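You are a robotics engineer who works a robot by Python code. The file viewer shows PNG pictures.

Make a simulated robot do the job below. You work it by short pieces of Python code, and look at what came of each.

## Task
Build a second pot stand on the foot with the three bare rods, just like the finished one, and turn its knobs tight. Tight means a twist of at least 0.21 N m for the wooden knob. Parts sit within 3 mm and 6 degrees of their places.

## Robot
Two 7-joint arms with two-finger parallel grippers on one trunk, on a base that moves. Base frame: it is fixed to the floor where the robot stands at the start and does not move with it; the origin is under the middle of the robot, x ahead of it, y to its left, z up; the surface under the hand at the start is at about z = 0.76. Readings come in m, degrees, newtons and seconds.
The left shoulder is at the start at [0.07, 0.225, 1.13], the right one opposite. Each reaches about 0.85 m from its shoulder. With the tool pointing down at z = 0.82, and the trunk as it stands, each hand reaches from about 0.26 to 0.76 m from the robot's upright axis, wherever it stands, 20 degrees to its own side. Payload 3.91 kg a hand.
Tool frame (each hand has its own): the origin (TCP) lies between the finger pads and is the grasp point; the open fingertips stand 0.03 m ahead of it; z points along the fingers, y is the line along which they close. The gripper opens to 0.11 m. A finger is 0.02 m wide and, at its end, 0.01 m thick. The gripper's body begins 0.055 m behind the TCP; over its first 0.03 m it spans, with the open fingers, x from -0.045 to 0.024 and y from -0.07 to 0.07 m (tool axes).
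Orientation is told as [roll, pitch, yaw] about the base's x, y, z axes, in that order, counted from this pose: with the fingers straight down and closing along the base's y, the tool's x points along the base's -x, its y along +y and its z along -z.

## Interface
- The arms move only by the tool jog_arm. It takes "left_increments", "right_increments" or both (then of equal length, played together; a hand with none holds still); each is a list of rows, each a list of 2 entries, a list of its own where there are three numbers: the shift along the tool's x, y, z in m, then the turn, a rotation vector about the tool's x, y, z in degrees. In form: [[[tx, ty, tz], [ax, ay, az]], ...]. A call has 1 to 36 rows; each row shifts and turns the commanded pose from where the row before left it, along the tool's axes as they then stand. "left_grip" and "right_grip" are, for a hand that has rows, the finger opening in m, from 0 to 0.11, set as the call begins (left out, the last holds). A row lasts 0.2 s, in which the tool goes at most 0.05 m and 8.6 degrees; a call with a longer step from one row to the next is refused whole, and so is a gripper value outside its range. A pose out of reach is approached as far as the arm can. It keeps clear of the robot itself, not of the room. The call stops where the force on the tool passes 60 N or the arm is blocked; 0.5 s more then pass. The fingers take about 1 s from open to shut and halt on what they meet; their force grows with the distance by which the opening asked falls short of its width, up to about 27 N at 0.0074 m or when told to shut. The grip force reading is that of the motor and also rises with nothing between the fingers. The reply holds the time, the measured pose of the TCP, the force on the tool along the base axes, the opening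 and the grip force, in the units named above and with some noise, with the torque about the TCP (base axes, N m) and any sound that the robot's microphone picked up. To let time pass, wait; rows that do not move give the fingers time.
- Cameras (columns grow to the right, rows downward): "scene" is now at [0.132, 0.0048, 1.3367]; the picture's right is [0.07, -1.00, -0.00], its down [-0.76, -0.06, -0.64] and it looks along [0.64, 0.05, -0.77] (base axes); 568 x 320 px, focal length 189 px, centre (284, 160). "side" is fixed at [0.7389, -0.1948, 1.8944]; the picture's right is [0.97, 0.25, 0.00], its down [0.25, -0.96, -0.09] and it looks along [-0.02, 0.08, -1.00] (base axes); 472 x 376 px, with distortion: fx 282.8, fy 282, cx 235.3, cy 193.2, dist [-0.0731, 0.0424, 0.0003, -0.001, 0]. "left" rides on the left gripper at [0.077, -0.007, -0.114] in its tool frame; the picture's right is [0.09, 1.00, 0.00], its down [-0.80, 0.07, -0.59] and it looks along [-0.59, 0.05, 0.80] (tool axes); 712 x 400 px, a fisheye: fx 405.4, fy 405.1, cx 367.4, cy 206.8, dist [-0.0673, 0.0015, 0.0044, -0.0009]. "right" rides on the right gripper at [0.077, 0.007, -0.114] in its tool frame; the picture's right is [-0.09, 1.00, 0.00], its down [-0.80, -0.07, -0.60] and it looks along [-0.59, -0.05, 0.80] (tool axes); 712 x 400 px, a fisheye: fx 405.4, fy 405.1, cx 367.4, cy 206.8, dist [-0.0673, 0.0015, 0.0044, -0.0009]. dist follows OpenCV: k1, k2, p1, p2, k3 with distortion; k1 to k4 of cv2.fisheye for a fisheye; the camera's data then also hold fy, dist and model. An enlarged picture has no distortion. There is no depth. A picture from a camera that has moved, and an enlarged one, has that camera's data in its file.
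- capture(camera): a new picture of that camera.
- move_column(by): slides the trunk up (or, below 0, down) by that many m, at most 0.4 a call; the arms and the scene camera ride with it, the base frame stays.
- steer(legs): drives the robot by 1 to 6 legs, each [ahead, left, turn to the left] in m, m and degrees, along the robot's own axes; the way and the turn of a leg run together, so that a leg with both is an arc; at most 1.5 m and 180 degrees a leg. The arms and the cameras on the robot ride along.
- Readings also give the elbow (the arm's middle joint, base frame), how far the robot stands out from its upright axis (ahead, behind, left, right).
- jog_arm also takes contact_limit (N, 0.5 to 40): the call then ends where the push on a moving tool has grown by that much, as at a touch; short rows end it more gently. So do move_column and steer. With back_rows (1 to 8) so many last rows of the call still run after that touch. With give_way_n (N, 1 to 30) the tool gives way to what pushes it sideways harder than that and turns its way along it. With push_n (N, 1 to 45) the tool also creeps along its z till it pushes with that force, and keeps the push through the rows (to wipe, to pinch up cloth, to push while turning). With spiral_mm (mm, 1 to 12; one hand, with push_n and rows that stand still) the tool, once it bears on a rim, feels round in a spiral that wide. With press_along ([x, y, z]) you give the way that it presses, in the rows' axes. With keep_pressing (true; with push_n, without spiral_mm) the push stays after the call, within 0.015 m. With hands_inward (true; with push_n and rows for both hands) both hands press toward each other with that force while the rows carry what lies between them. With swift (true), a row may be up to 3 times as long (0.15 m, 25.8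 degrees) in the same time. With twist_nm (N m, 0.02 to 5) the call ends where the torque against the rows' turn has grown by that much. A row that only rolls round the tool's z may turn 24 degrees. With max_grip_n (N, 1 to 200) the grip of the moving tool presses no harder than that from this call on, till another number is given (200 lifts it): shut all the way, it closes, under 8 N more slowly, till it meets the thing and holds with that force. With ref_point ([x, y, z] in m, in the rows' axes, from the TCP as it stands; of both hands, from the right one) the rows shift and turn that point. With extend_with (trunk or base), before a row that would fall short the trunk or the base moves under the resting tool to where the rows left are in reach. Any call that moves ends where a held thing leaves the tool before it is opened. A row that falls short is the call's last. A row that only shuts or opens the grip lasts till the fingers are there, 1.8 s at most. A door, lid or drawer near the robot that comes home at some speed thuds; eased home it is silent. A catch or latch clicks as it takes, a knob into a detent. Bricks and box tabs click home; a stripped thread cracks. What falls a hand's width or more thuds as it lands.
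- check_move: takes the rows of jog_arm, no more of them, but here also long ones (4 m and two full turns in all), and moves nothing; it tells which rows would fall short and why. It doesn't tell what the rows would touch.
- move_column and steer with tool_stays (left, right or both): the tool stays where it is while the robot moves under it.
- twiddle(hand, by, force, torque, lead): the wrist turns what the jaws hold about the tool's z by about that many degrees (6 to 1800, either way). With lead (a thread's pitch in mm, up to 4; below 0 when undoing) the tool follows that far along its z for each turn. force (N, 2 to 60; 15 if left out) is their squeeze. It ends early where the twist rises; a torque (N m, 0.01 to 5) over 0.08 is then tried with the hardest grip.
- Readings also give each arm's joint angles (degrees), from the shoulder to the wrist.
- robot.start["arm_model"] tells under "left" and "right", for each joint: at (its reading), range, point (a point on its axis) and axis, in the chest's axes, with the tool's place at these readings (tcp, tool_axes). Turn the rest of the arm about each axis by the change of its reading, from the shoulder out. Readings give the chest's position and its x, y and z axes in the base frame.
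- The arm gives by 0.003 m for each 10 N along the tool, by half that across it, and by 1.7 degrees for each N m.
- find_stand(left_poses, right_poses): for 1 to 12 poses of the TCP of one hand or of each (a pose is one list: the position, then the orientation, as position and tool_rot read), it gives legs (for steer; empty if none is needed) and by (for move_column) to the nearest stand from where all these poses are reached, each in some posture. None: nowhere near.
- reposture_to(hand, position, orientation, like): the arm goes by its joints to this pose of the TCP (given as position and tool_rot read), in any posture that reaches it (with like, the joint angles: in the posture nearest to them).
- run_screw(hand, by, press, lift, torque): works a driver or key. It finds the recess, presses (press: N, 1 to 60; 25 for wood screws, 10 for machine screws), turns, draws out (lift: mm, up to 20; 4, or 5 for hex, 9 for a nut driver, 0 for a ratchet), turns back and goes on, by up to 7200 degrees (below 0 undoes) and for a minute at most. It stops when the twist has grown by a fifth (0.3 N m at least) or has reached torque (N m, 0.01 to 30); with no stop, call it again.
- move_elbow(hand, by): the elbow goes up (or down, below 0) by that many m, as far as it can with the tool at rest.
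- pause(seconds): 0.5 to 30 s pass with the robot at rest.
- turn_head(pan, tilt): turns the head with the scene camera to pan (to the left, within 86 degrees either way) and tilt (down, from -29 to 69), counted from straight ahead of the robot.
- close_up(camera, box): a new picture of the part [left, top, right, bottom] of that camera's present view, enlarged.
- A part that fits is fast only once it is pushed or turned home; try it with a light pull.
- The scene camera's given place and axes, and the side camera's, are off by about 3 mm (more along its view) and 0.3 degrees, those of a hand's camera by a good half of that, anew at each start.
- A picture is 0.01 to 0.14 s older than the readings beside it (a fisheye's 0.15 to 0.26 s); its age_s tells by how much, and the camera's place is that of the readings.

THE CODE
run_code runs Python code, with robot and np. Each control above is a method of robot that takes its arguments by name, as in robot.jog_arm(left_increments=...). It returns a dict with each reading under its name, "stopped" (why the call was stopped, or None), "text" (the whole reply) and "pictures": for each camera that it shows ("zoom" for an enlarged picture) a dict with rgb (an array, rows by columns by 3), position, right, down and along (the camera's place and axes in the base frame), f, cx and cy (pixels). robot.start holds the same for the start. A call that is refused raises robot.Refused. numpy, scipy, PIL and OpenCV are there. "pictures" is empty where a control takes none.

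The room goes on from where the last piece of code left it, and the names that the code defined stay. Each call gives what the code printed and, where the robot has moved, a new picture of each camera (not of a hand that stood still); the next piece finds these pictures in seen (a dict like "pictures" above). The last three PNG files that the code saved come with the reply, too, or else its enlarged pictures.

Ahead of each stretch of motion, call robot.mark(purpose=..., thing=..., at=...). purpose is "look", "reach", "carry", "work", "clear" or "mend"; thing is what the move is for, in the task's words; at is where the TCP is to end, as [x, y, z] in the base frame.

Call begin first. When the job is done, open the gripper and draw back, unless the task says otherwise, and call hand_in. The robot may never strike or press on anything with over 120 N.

Request:
begin()

```text
The code runs in /workdir/runs/start0.
time: 0.0
left_position: [0.5065, 0.1497, 1.1179]
left_tool_rot: [0.0, -0.1, 0.0]
left_contact_force: [0.1, 0.8, 0.1]
left_wrist_torque: [0.01, 0.01, 0.02]
left_finger_gap: 0.11
left_grip_force: 0.1
left_joint angles: [144.7, 18.4, -128.1, 83.6, -83.7, 51.8, 140.0]
left_elbow: [0.2481, 0.3034, 1.3571]
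right_position: [0.429, -0.2791, 1.1187]
right_tool_rot: [0.0, 0.2, 0.0]
right_contact_force: [-0.6, -0.3, -1.2]
right_wrist_torque: [0.02, 0.0, 0.01]
right_finger_gap: 0.1101
right_grip_force: 0.1
right_joint angles: [-14.5, 143.7, 34.3, 104.9, -81.6, 51.4, 133.0]
right_elbow: [0.1475, -0.3934, 1.3672]
trunk travel left (down, up): [-0.625, 0.315]
robot x, y, heading: [-0.0016, -0.0007, 0.2]
stands out: [0.56, 0.265, 0.383, 0.475]
chest position: [0.0043, 0.0003, 1.1304]
chest axes: [[1.0, 0.0, -0.0037], [0.0, 1.0, 0.0006], [0.0037, -0.0006, 1.0]]
head pan, tilt: [4.2, 49.8]
at 0 s; pictures: scene, right, left, side
```

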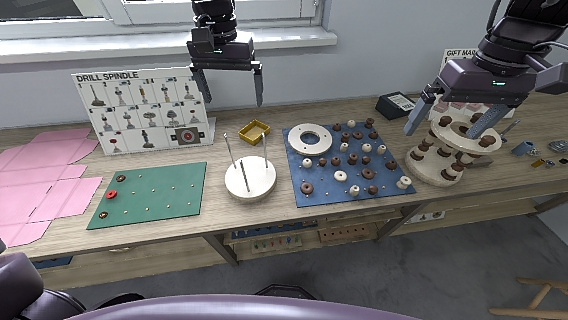

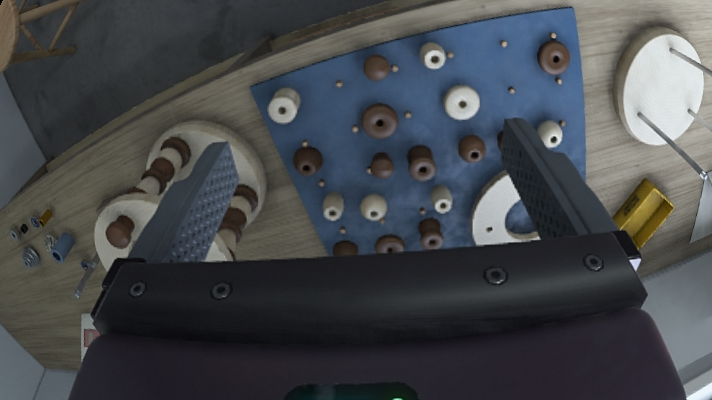

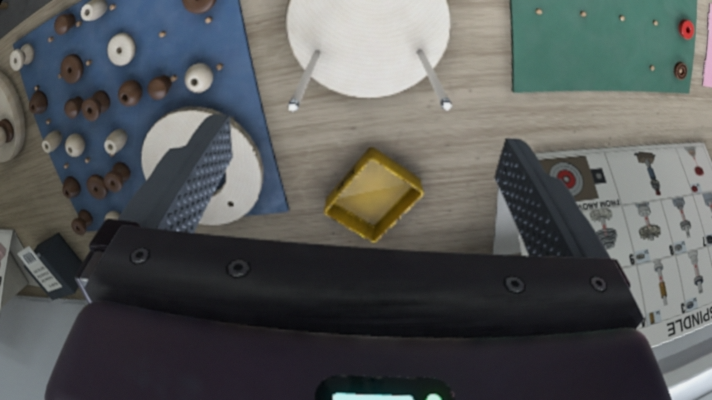

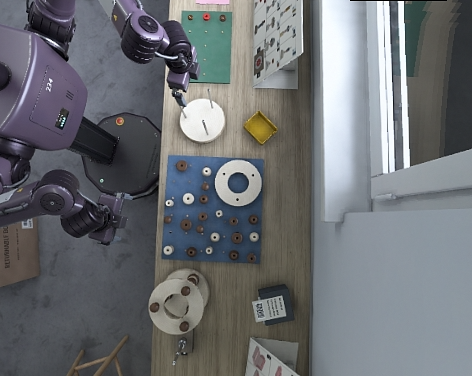

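```python
import os
from PIL import Image
print(robot.start.keys())
print(robot.start['arm_model'])
for k,v in robot.start['pictures'].items():
    print(k,{a:(b if a!='rgb' else b.shape) for a,b in v.items()})
def save(p,name): Image.fromarray(np.asarray(p['rgb']).astype(np.uint8)).save(name)
Z={}
def cu(cam,box,name):
    r=robot.close_up(camera=cam,box=box)
    p=r['pictures']['zoom']; Z[name]=p; save(p,name+'.png')
    print(name,{a:(b if a!='rgb' else b.shape) for a,b in p.items()})
    return p
cu('scene',[395,95,515,195],'a')
cu('scene',[275,110,425,215],'b')
cu('scene',[205,120,295,210],'c')
```

```text
dict_keys(['stopped', 'text', 'time', 'left_position', 'left_tool_rot', 'left_contact_force', 'left_wrist_torque', 'left_finger_gap', 'left_grip_force', 'left_joint angles', 'left_elbow', 'right_position', 'right_tool_rot', 'right_contact_force', 'right_wrist_torque', 'right_finger_gap', 'right_grip_force', 'right_joint angles', 'right_elbow', 'trunk travel left (down, up)', 'robot x, y, heading', 'stands out', 'chest position', 'chest axes', 'head pan, tilt', 'pictures', 'arm_model'])
{'left': {'at': [144.73, 18.44, -128.1, 83.58, -83.73, 51.76, 140.0], 'range': [[-66.0, 170.0], [-23.0, 147.0], [-147.0, 147.0], [2.0, 144.0], [-84.0, 84.0], [-115.0, 115.0], [-172.0, 172.0]], 'point': [[0.0658, 0.1557, 0.0003], [0.0658, 0.2257, 0.0003], [0.1148, 0.2542, 0.0702], [0.2422, 0.3058, 0.2302], [0.4525, 0.1124, 0.2282], [0.4979, 0.1502, 0.182], [0.4983, 0.1502, 0.127]], 'axis': [[0.0, -1.0, 0.0006], [-0.8186, 0.0004, 0.5744], [-0.5449, -0.3167, -0.7764], [0.5321, 0.585, -0.6121], [-0.469, -0.3983, -0.7883], [-0.6426, 0.7662, -0.0048], [-0.0067, 0.0006, 1.0]], 'slides': [False, False, False, False, False, False, False], 'tcp': [0.4992, 0.1501, -0.008], 'tool_axes': [[-1.0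, 0.0002, -0.0067], [0.0002, 1.0, -0.0006], [0.0067, -0.0006, -1.0]]}, 'right': {'at': [-14.54, 143.65, 34.27, 104.93, -81.58, 51.43, 133.03], 'range': [[-66.0, 170.0], [-23.0, 147.0], [-147.0, 147.0], [2.0, 144.0], [-84.0, 84.0], [-115.0, 115.0], [-172.0, 172.0]], 'point': [[0.0658, -0.1543, 0.0005], [0.0658, -0.2243, 0.0006], [0.0837, -0.2776, 0.0709], [0.1432, -0.3929, 0.2372], [0.3802, -0.2336, 0.2282], [0.4205, -0.2765, 0.1818], [0.4209, -0.2766, 0.1268]], 'axis': [[0.0, -1.0, 0.0006], [-0.9689, 0.0002, 0.2474], [0.1992, -0.5922, 0.7808], [-0.4244, 0.666, 0.6134], [0.4201, -0.4553, 0.785], [0.7313, 0.682, 0.0042], [0.0066, -0.0009, -1.0]], 'slides': [False, False, False, False, False, False, False], 'tcp': [0.4218, -0.2767, -0.0082], 'tool_axes': [[-1.0, 0.0006, -0.0066], [0.0006, 1.0, -0.0009], [0.0066, -0.0009, -1.0]]}}
scene {'position': array([0.132 , 0.0048, 1.3367]), 'right': array([ 7.350e-02, -9.973e-01, -9.000e-04]), 'down': array([-0.764 , -0.0557, -0.6428]), 'along': array([ 0.6411,  0.0479, -0.766 ]), 'f': 189.4, 'cx': 284.0, 'cy': 160.0, 'age_s': 0.027, 'rgb': (320, 568, 3)}
right {'position': array([ 0.3534, -0.272 ,  1.2329]), 'right': array([0.0899, 0.996 , 0.0011]), 'down': array([ 0.8023, -0.0731,  0.5926]), 'along': array([ 0.5902, -0.0523, -0.8055]), 'f': 405.4, 'cx': 367.4, 'cy': 206.8, 'fy': 405.1, 'dist': array([-0.0673,  0.0015,  0.0044, -0.0009]), 'model': 'fisheye', 'age_s': 0.211, 'rgb': (400, 712, 3)}
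left {'position': array([0.4302, 0.1415, 1.2332]), 'right': array([-0.0887,  0.996 ,  0.002 ]), 'down': array([0.8015, 0.0702, 0.5938]), 'along': array([ 0.5914,  0.0543, -0.8045]), 'f': 405.4, 'cx': 367.4, 'cy': 206.8, 'fy': 405.1, 'dist': array([-0.0673,  0.0015,  0.0044, -0.0009]), 'model': 'fisheye', 'age_s': 0.18, 'rgb': (400, 712, 3)}
side {'position': array([ 0.7389, -0.1948,  1.8944]), 'right': array([0.9681, 0.2504, 0.    ]), 'down': array([ 0.2495, -0.9646, -0.0859]), 'along': array([-0.0215,  0.0832, -0.9963]), 'f': 282.8, 'cx': 235.3, 'cy': 193.2, 'fy': 282.0, 'dist': array([-0.0731,  0.0424,  0.0003, -0.001 ,  0.    ]), 'model': 'radial', 'age_s': 0.023, 'rgb': (376, 472, 3)}
a {'position': array([0.132 , 0.0048, 1.3367]), 'right': array([ 7.350e-02, -9.973e-01, -9.000e-04]), 'down': array([-0.764 , -0.0557, -0.6428]), 'along': array([ 0.6411,  0.0479, -0.766 ]), 'f': 606.0, 'cx': -263.2, 'cy': 208.0, 'age_s': 0.027, 'rgb': (320, 568, 3)}
b {'position': array([0.132 , 0.0048, 1.3367]), 'right': array([ 7.350e-02, -9.973e-01, -9.000e-04]), 'down': array([-0.764 , -0.0557, -0.6428]), 'along': array([ 0.6411,  0.0479, -0.766 ]), 'f': 577.1, 'cx': 82.9, 'cy': 152.4, 'age_s': 0.027, 'rgb': (320, 568, 3)}
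c {'position': array([0.132 , 0.0048, 1.3367]), 'right': array([ 7.350e-02, -9.973e-01, -9.000e-04]), 'down': array([-0.764 , -0.0557, -0.6428]), 'along': array([ 0.6411,  0.0479, -0.766 ]), 'f': 673.3, 'cx': 404.9, 'cy': 142.2, 'age_s': 0.027, 'rgb': (320, 568, 3)}
at 0 s; pictures: a.png, b.png, c.png
```

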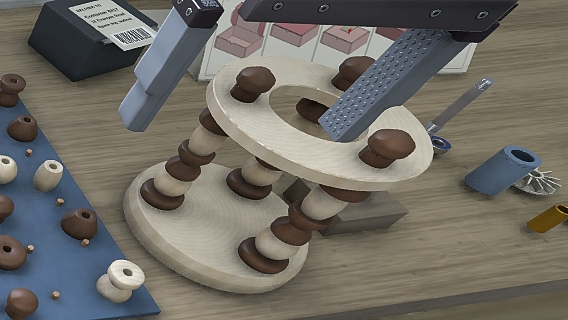

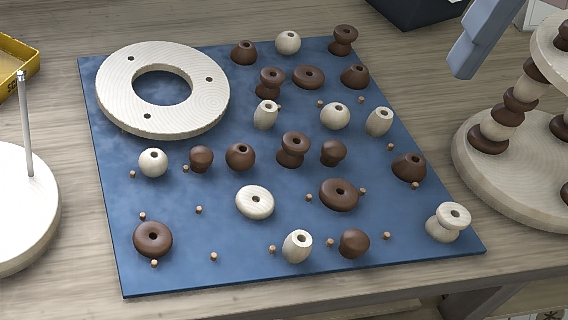

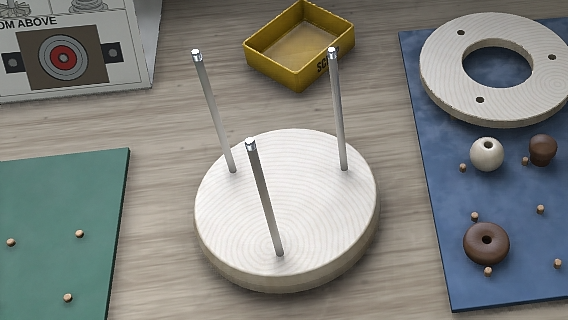

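```python
def up(name,s=2):
    im=Image.fromarray(np.asarray(Z[name]['rgb']).astype(np.uint8)); im=im.resize((im.width*s,im.height*s),Image.LANCZOS); im.save(name+'.png')
def cu(cam,box,name,s=2):
    r=robot.close_up(camera=cam,box=box)
    p=r['pictures']['zoom']; Z[name]=p; up(name,s)
    print(name,p['f'],p['cx'],p['cy'],p['rgb'].shape)
    return p
cu('scene',[400,135,480,188],'m1')
cu('right',[80,110,280,270],'m2')
cu('side',[140,260,220,340],'m3')
```

```text
m1 1143.3 -657.9 150.9 (320, 568, 3)
m2 995.4 930.7 412.2 (712, 712, 3)
m3 1279.6 490.8 -304.3 (376, 472, 3)
at 0 s; pictures: m1.png, m2.png, m3.png
```

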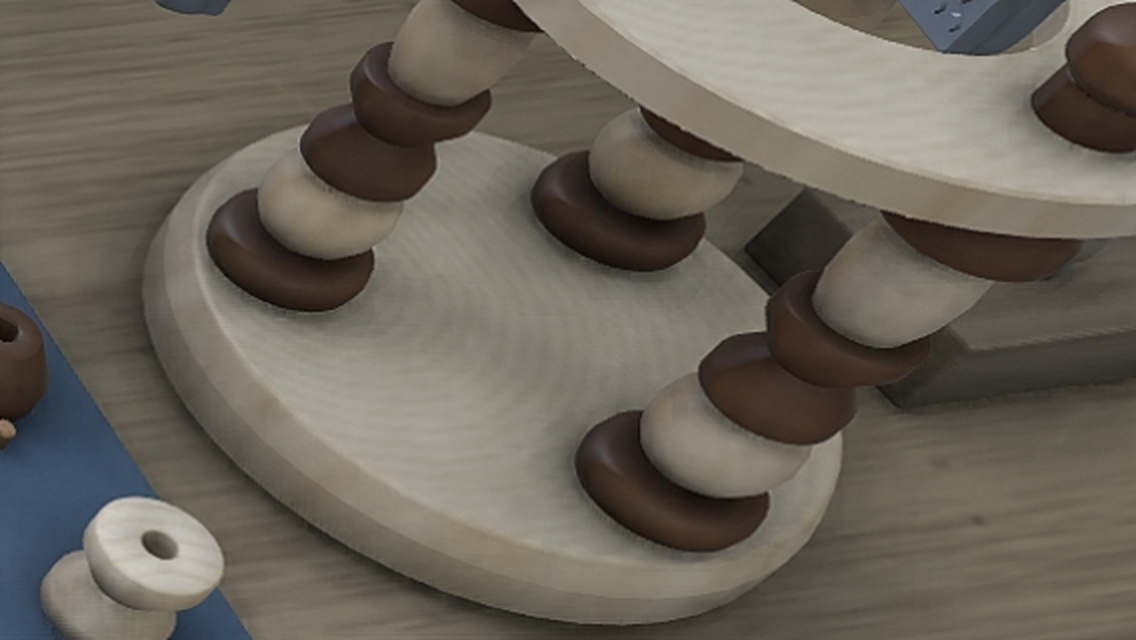

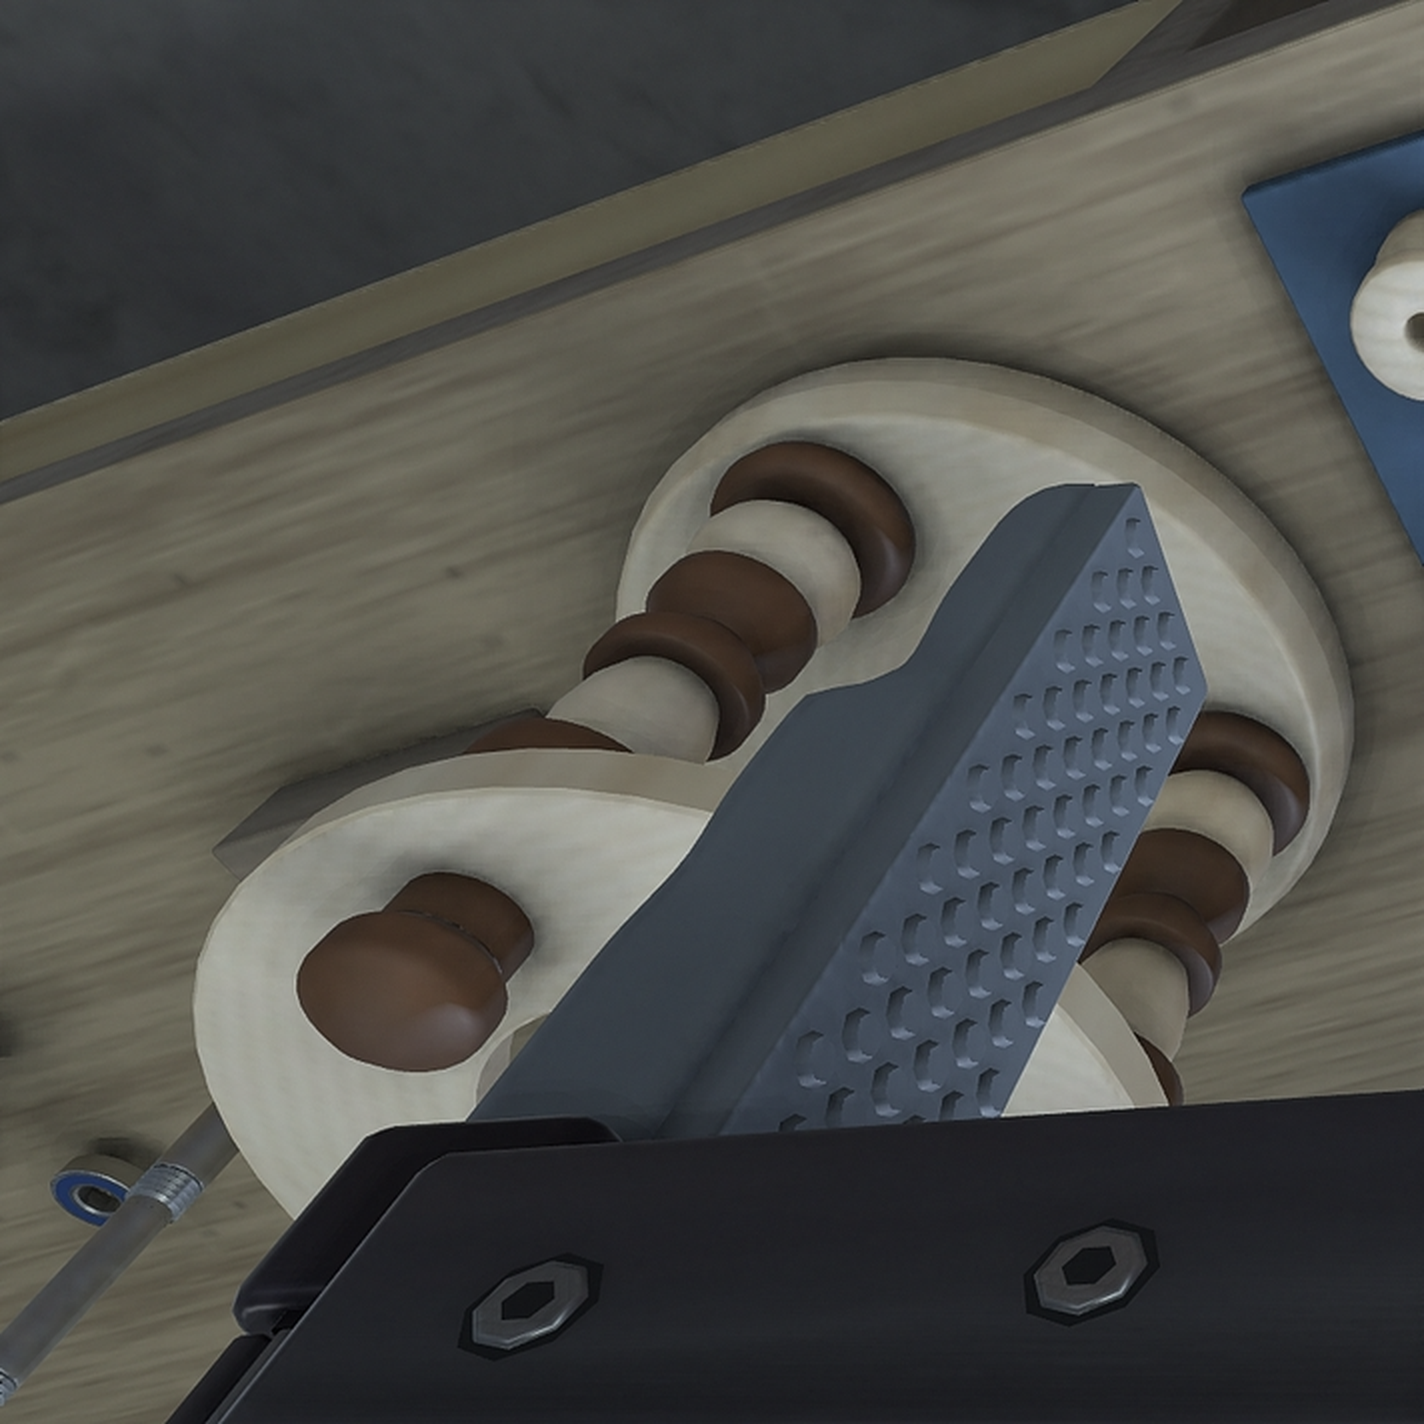

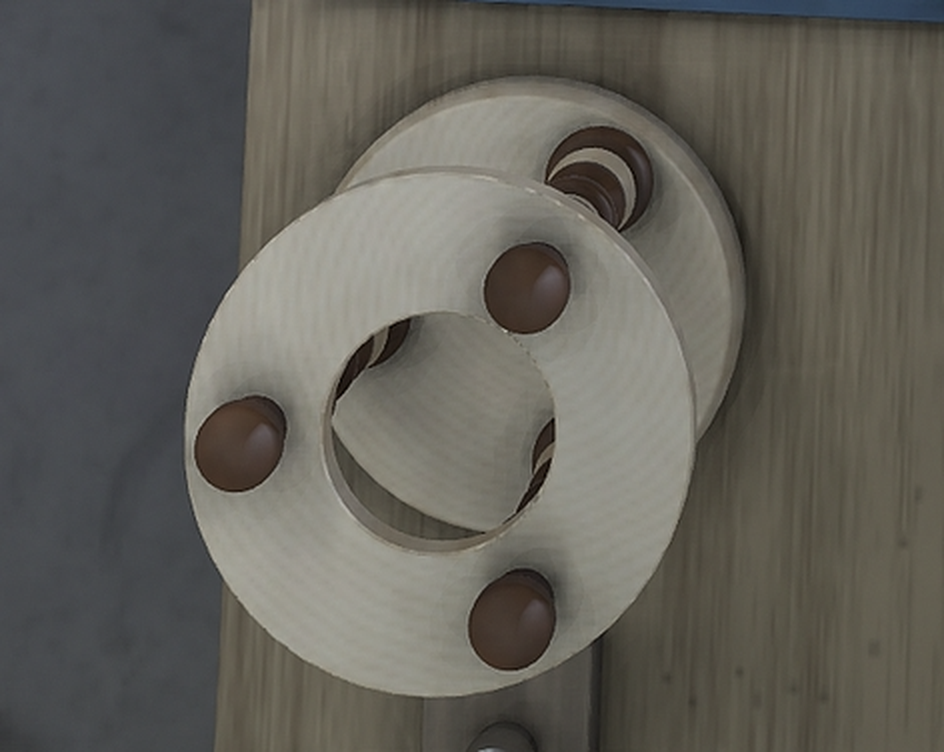

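```python
cu('scene',[420,105,500,150],'m4')
cu('scene',[325,115,405,160],'p1')
cu('scene',[295,145,375,190],'p2')
```

```text
m4 1344.5 -965.6 390.8 (320, 568, 3)
p1 1344.5 -291.1 319.8 (320, 568, 3)
p2 1344.5 -78.1 106.8 (320, 568, 3)
at 0 s; pictures: m4.png, p1.png, p2.png
```

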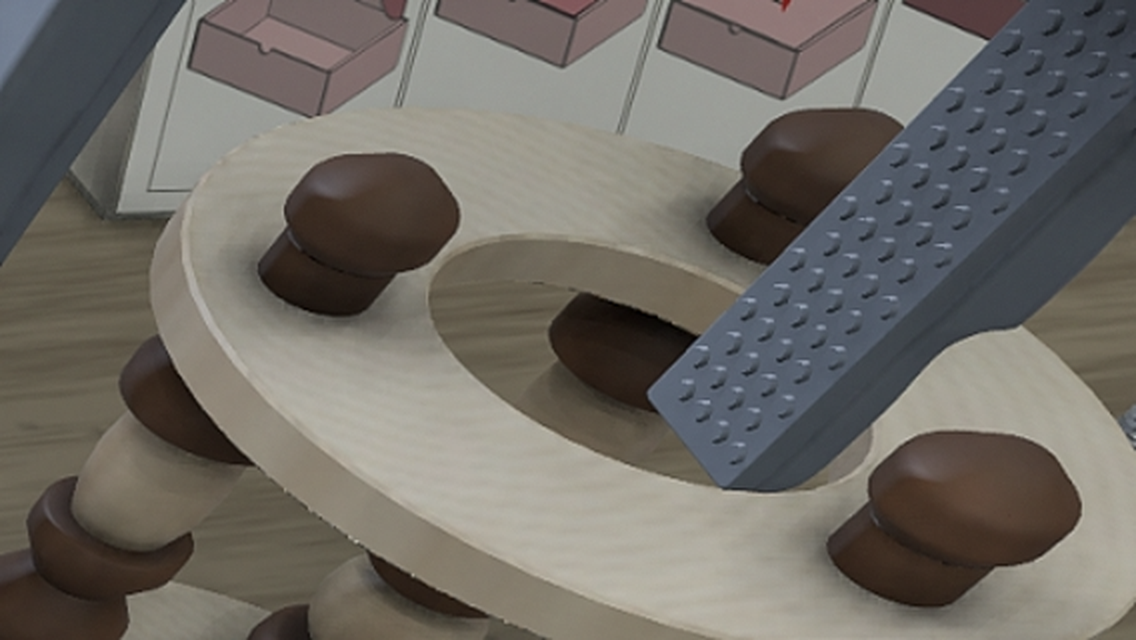

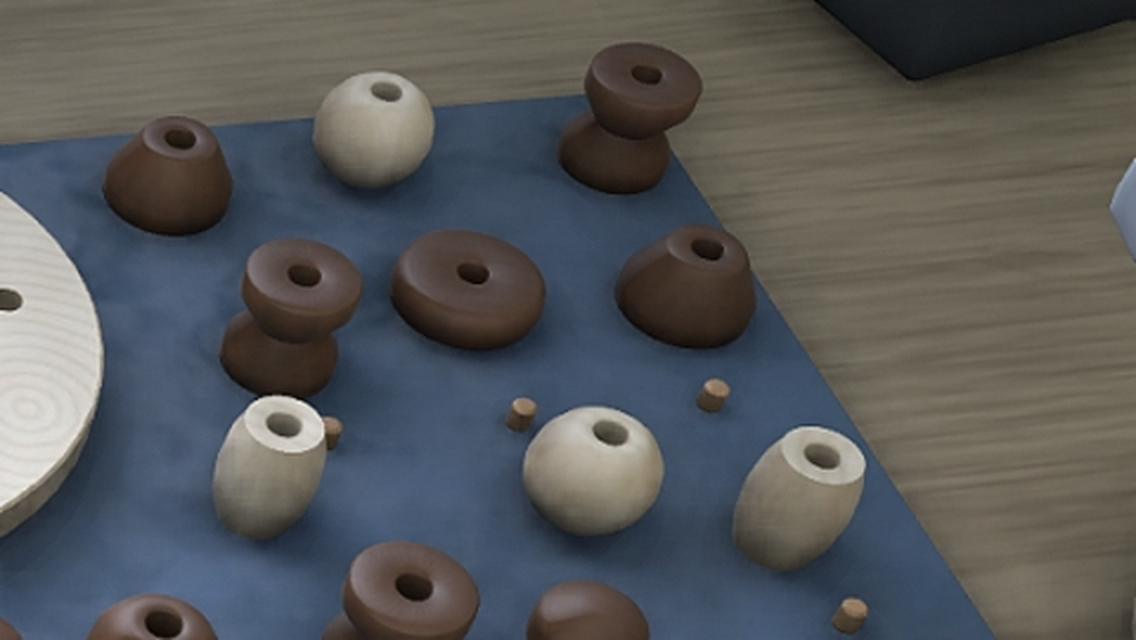

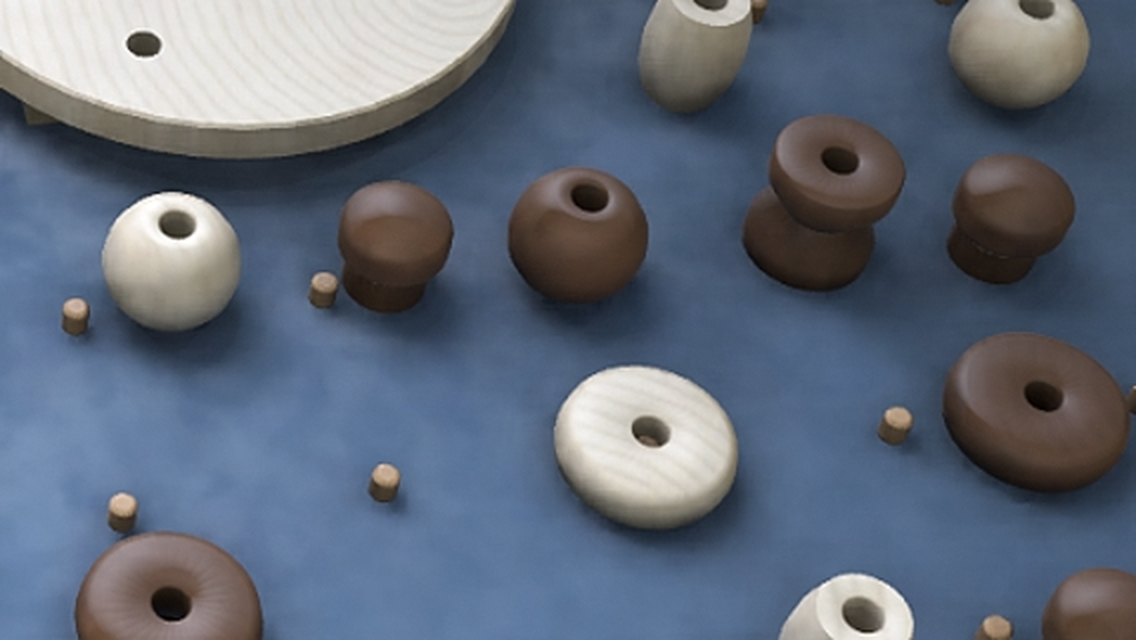

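```python
cu('side',[155,150,270,268],'s1',3)
cu('right',[250,10,590,270],'r1',2)
cu('scene',[335,160,420,208],'p3')
```

```text
s1 891.5 308.6 137.5 (376, 472, 3)
r1 679.0 226.8 509.2 (712, 712, 3)
p3 1262.4 -339.3 0.0 (320, 568, 3)
at 0 s; pictures: s1.png, r1.png, p3.png
```

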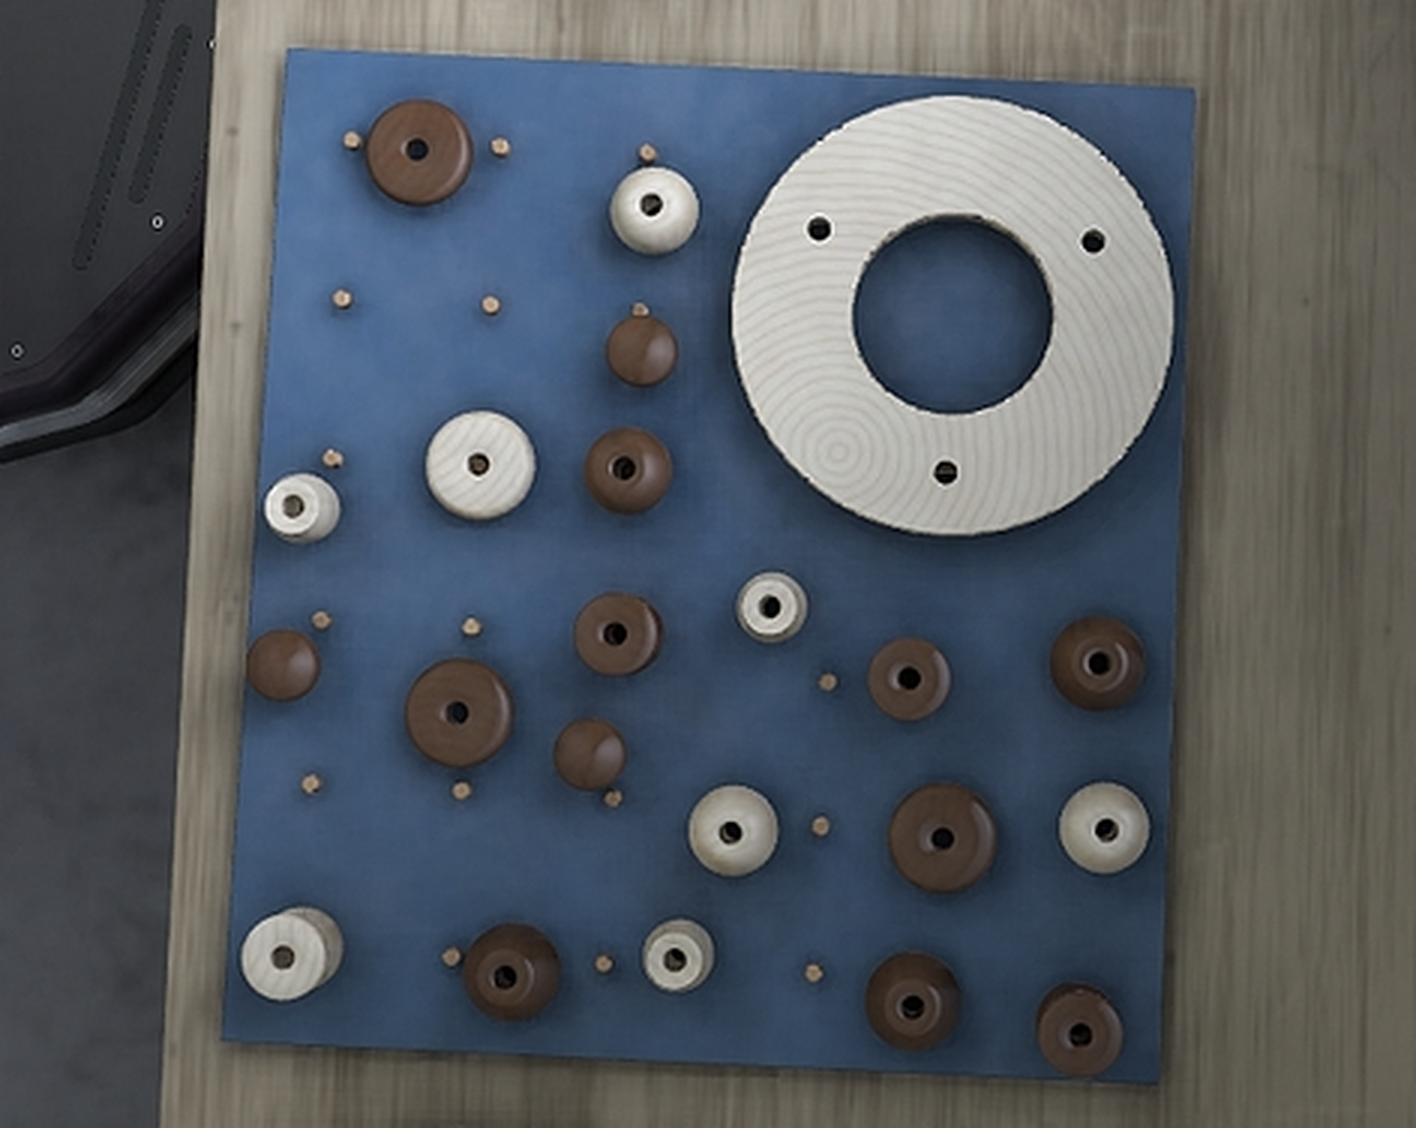

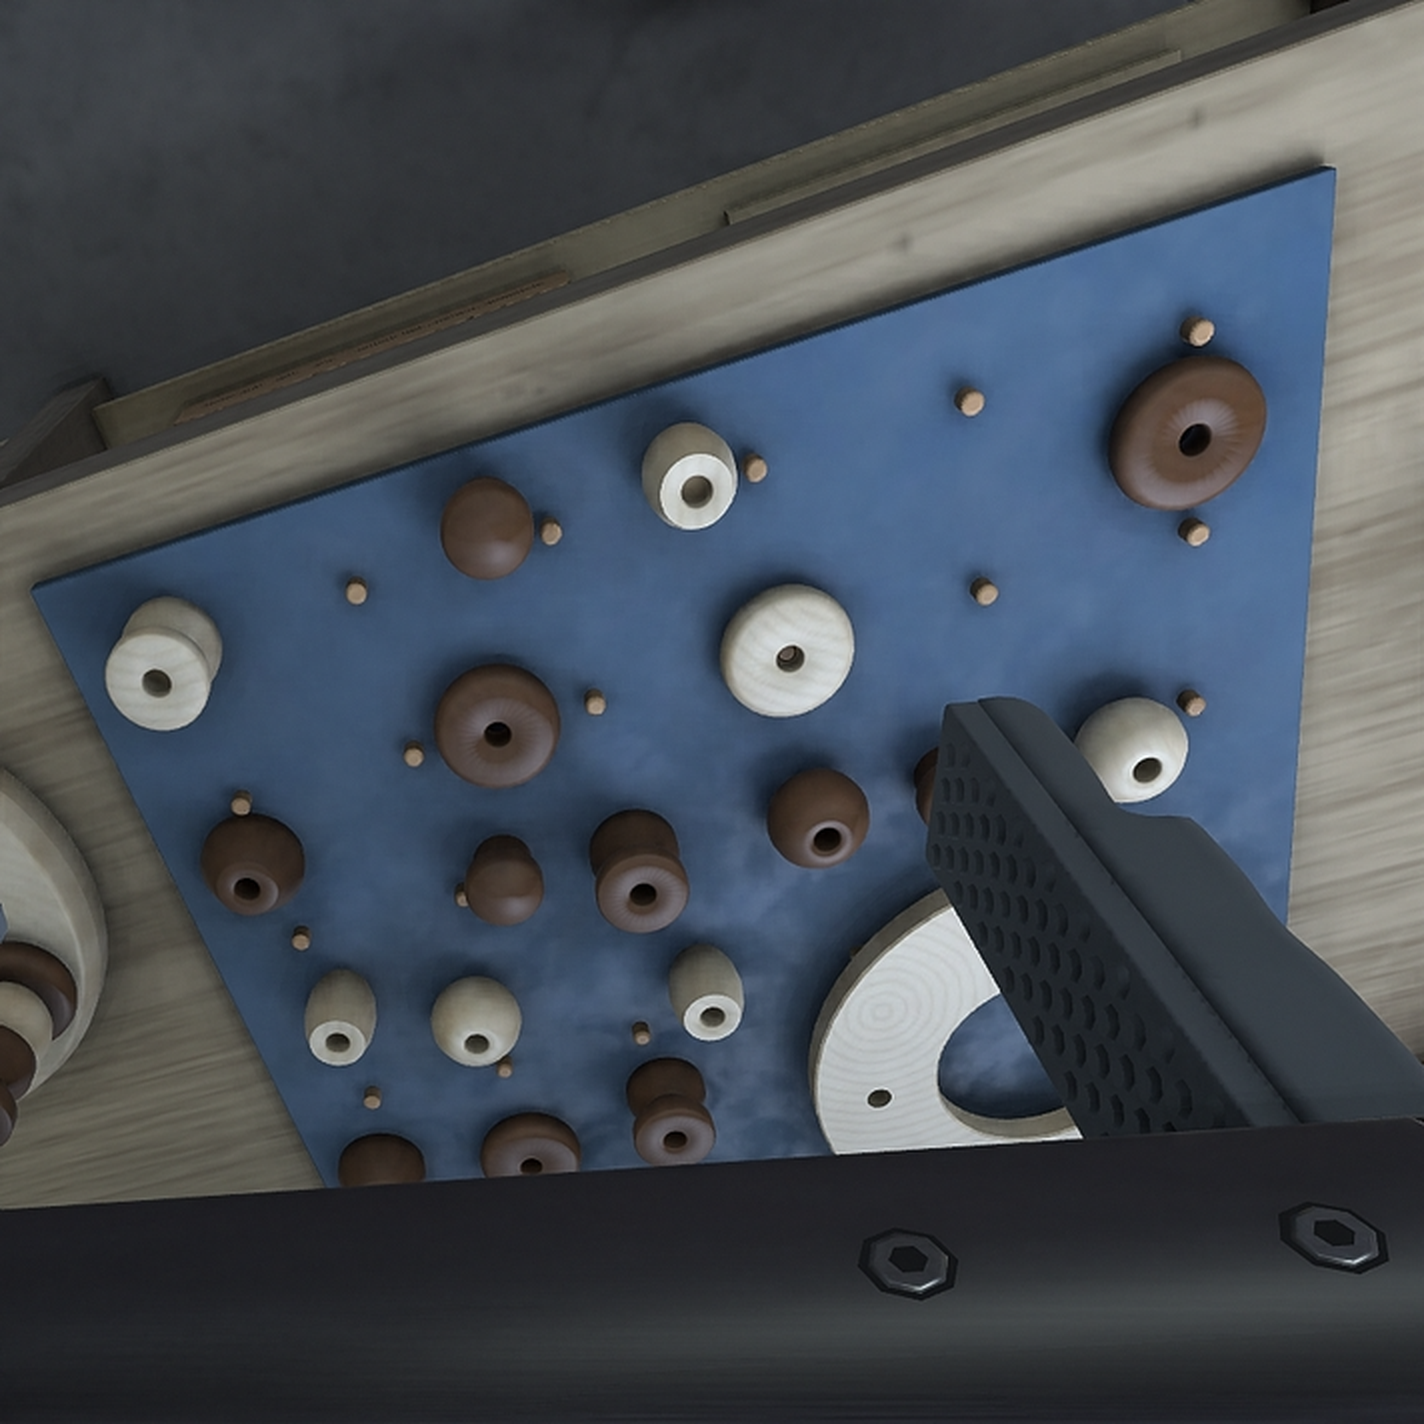

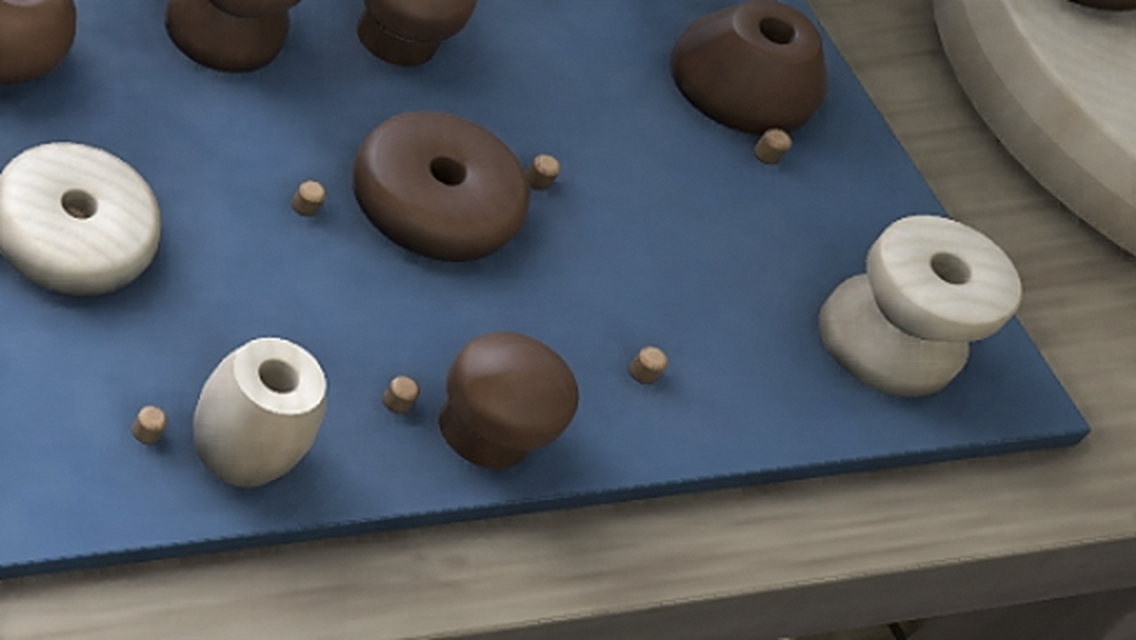

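```python
import cv2
from scipy.spatial.transform import Rotation as Rot
from scipy.optimize import least_squares
SC={'m1':2,'m2':2,'m3':2,'m4':2,'p1':2,'p2':2,'p3':2,'s1':3,'r1':2,'a':1,'b':1,'c':1}
def cu(cam,box,name,s=2,show=True):
    r=robot.close_up(camera=cam,box=box)
    p=r['pictures']['zoom']; Z[name]=p; SC[name]=s
    if show: up(name,s)
    return p
def camR(p): 
    R=np.array([p['right'],p['down'],p['along']]).T
    u,_,vt=np.linalg.svd(R); return u@vt
def ray(name,u,v):
    p=Z[name]; s=SC[name]
    u=u/s; v=v/s
    d=camR(p)@np.array([(u-p['cx'])/p['f'],(v-p['cy'])/p['f'],1]); 
    return np.array(p['position']),d/np.linalg.norm(d)
def proj(name,P):
    p=Z[name]; s=SC[name]
    q=(np.atleast_2d(P)-p['position'])@camR(p)
    return np.c_[q[:,0]/q[:,2]*p['f']+p['cx'],q[:,1]/q[:,2]*p['f']+p['cy']]*s
def tri(*obs):
    A=np.zeros((3,3)); b=np.zeros(3); rs=[ray(*o) for o in obs]
    for o,d in rs:
        M=np.eye(3)-np.outer(d,d); A+=M; b+=M@o
    X=np.linalg.solve(A,b)
    return X.round(4),[round(float(np.linalg.norm((np.eye(3)-np.outer(d,d))@(X-o)))*1000,1) for o,d in rs]
def onz(name,u,v,z):
    o,d=ray(name,u,v); return o+d*(z-o[2])/d[2]
for k in ['r1','m2']: print({a:b for a,b in Z[k].items() if a!='rgb'})
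T={
'discA':[('s1',417,149),('r1',1195,439),('p2',171,603)],
'discB':[('s1',457,712),('r1',497,733),('p2',1043,396)],
'discC':[('s1',943,838),('r1',531,1165),('p1',473,273)],
'ballA':[('s1',651,204),('r1',1147,769),('p2',176,224)],
'ballB':[('s1',731,831),('r1',477,1043),('p1',610,432)],
'ballC':[('s1',1106,829),('p1',386,91)],
'spoolA':[('s1',615,633),('r1',643,893),('p2',840,160)],
'spoolB':[('s1',909,678),('r1',675,1139),('p1',304,275)],
'spoolC':[('s1',1080,1034),('p1',646,74)],
'barA':[('s1',293,505),('r1',697,491),('p3',278,376)],
'barB':[('s1',770,606),('r1',712,1016),('p1',283,424)],
'barC':[('s1',674,959),('r1',337,1042),('p1',821,455)],
'coneA':[('s1',505,976),('r1',246,888),('p3',777,30)],
'coneB':[('s1',913,1006),('p1',707,249)],
'coneC':[('s1',1099,663),('p1',180,139)],
'wdisc':[('s1',479,464),('r1',790,658),('p2',650,431)],
'dball':[('s1',623,467),('r1',826,838),('p2',589,197)],
'wspool':[('s1',283,957),('r1',156,682),('p3',950,268)],
'ringh1':[('s1',819,228),('p2',143,44)],
'ringh2':[('s1',945,472),('r1',879,1098),('p1',4,299)],
'matc':[('s1',222,1040),('r1',33,587),('p3',1089,429)],
}
for k,v in T.items(): print(k,*tri(*v))
cu('side',[170,80,235,150],'s2',3)
cu('scene',[210,125,290,205],'c2',3)
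cu('left',[270,0,470,130],'l1',2)
```

```text
{'position': array([ 0.3534, -0.272 ,  1.2329]), 'right': array([0.0899, 0.996 , 0.0011]), 'down': array([ 0.8023, -0.0731,  0.5926]), 'along': array([ 0.5902, -0.0523, -0.8055]), 'f': 679.0, 'cx': 226.8, 'cy': 509.2, 'age_s': 0.211}
{'position': array([ 0.3534, -0.272 ,  1.2329]), 'right': array([0.0899, 0.996 , 0.0011]), 'down': array([ 0.8023, -0.0731,  0.5926]), 'along': array([ 0.5902, -0.0523, -0.8055]), 'f': 995.4, 'cx': 930.7, 'cy': 412.2, 'age_s': 0.211}
discA [ 0.48   -0.0482  0.7817] [0.7, 0.8, 0.5]
discB [ 0.5591 -0.272   0.7804] [1.5, 2.6, 1.5]
discC [ 0.7666 -0.2717  0.7814] [1.5, 2.9, 1.6]
ballA [ 0.5843 -0.0485  0.7997] [0.8, 1.2, 0.5]
ballB [ 0.6823 -0.2893  0.7993] [1.6, 2.9, 1.6]
ballC [ 0.8285 -0.249   0.7993] [0.2, 0.2]
spoolA [ 0.6165 -0.2234  0.803 ] [1.3, 2.2, 1.2]
spoolB [ 0.7368 -0.2111  0.8037] [1.3, 2.6, 1.5]
spoolC [ 0.8382 -0.3303  0.803 ] [0.4, 0.4]
barA [ 0.4755 -0.2059  0.8025] [1.3, 1.9, 1.2]
barB [ 0.6747 -0.197   0.8031] [1.3, 2.4, 1.3]
barC [ 0.6736 -0.3439  0.8033] [1.5, 3.4, 2.2]
coneA [ 0.6079 -0.3697  0.791 ] [1.7, 3.5, 2.1]
coneB [ 0.7708 -0.3381  0.7905] [0.3, 0.3]
coneC [ 0.8099 -0.1846  0.7916] [0.2, 0.2]
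wdisc [ 0.5406 -0.17    0.7804] [1.1, 1.7, 1.0]
dball [ 0.6017 -0.1571  0.7993] [1.4, 2.1, 1.0]
wspool [ 0.5208 -0.3827  0.8024] [1.5, 3.3, 2.3]
ringh1 [ 0.653  -0.0397  0.7947] [0.0, 0.0]
ringh2 [ 0.73   -0.1252  0.7945] [1.1, 2.3, 1.5]
matc [ 0.4979 -0.4275  0.7662] [1.0, 2.8, 2.4]
at 0 s; pictures: s2.png, c2.png, l1.png
```

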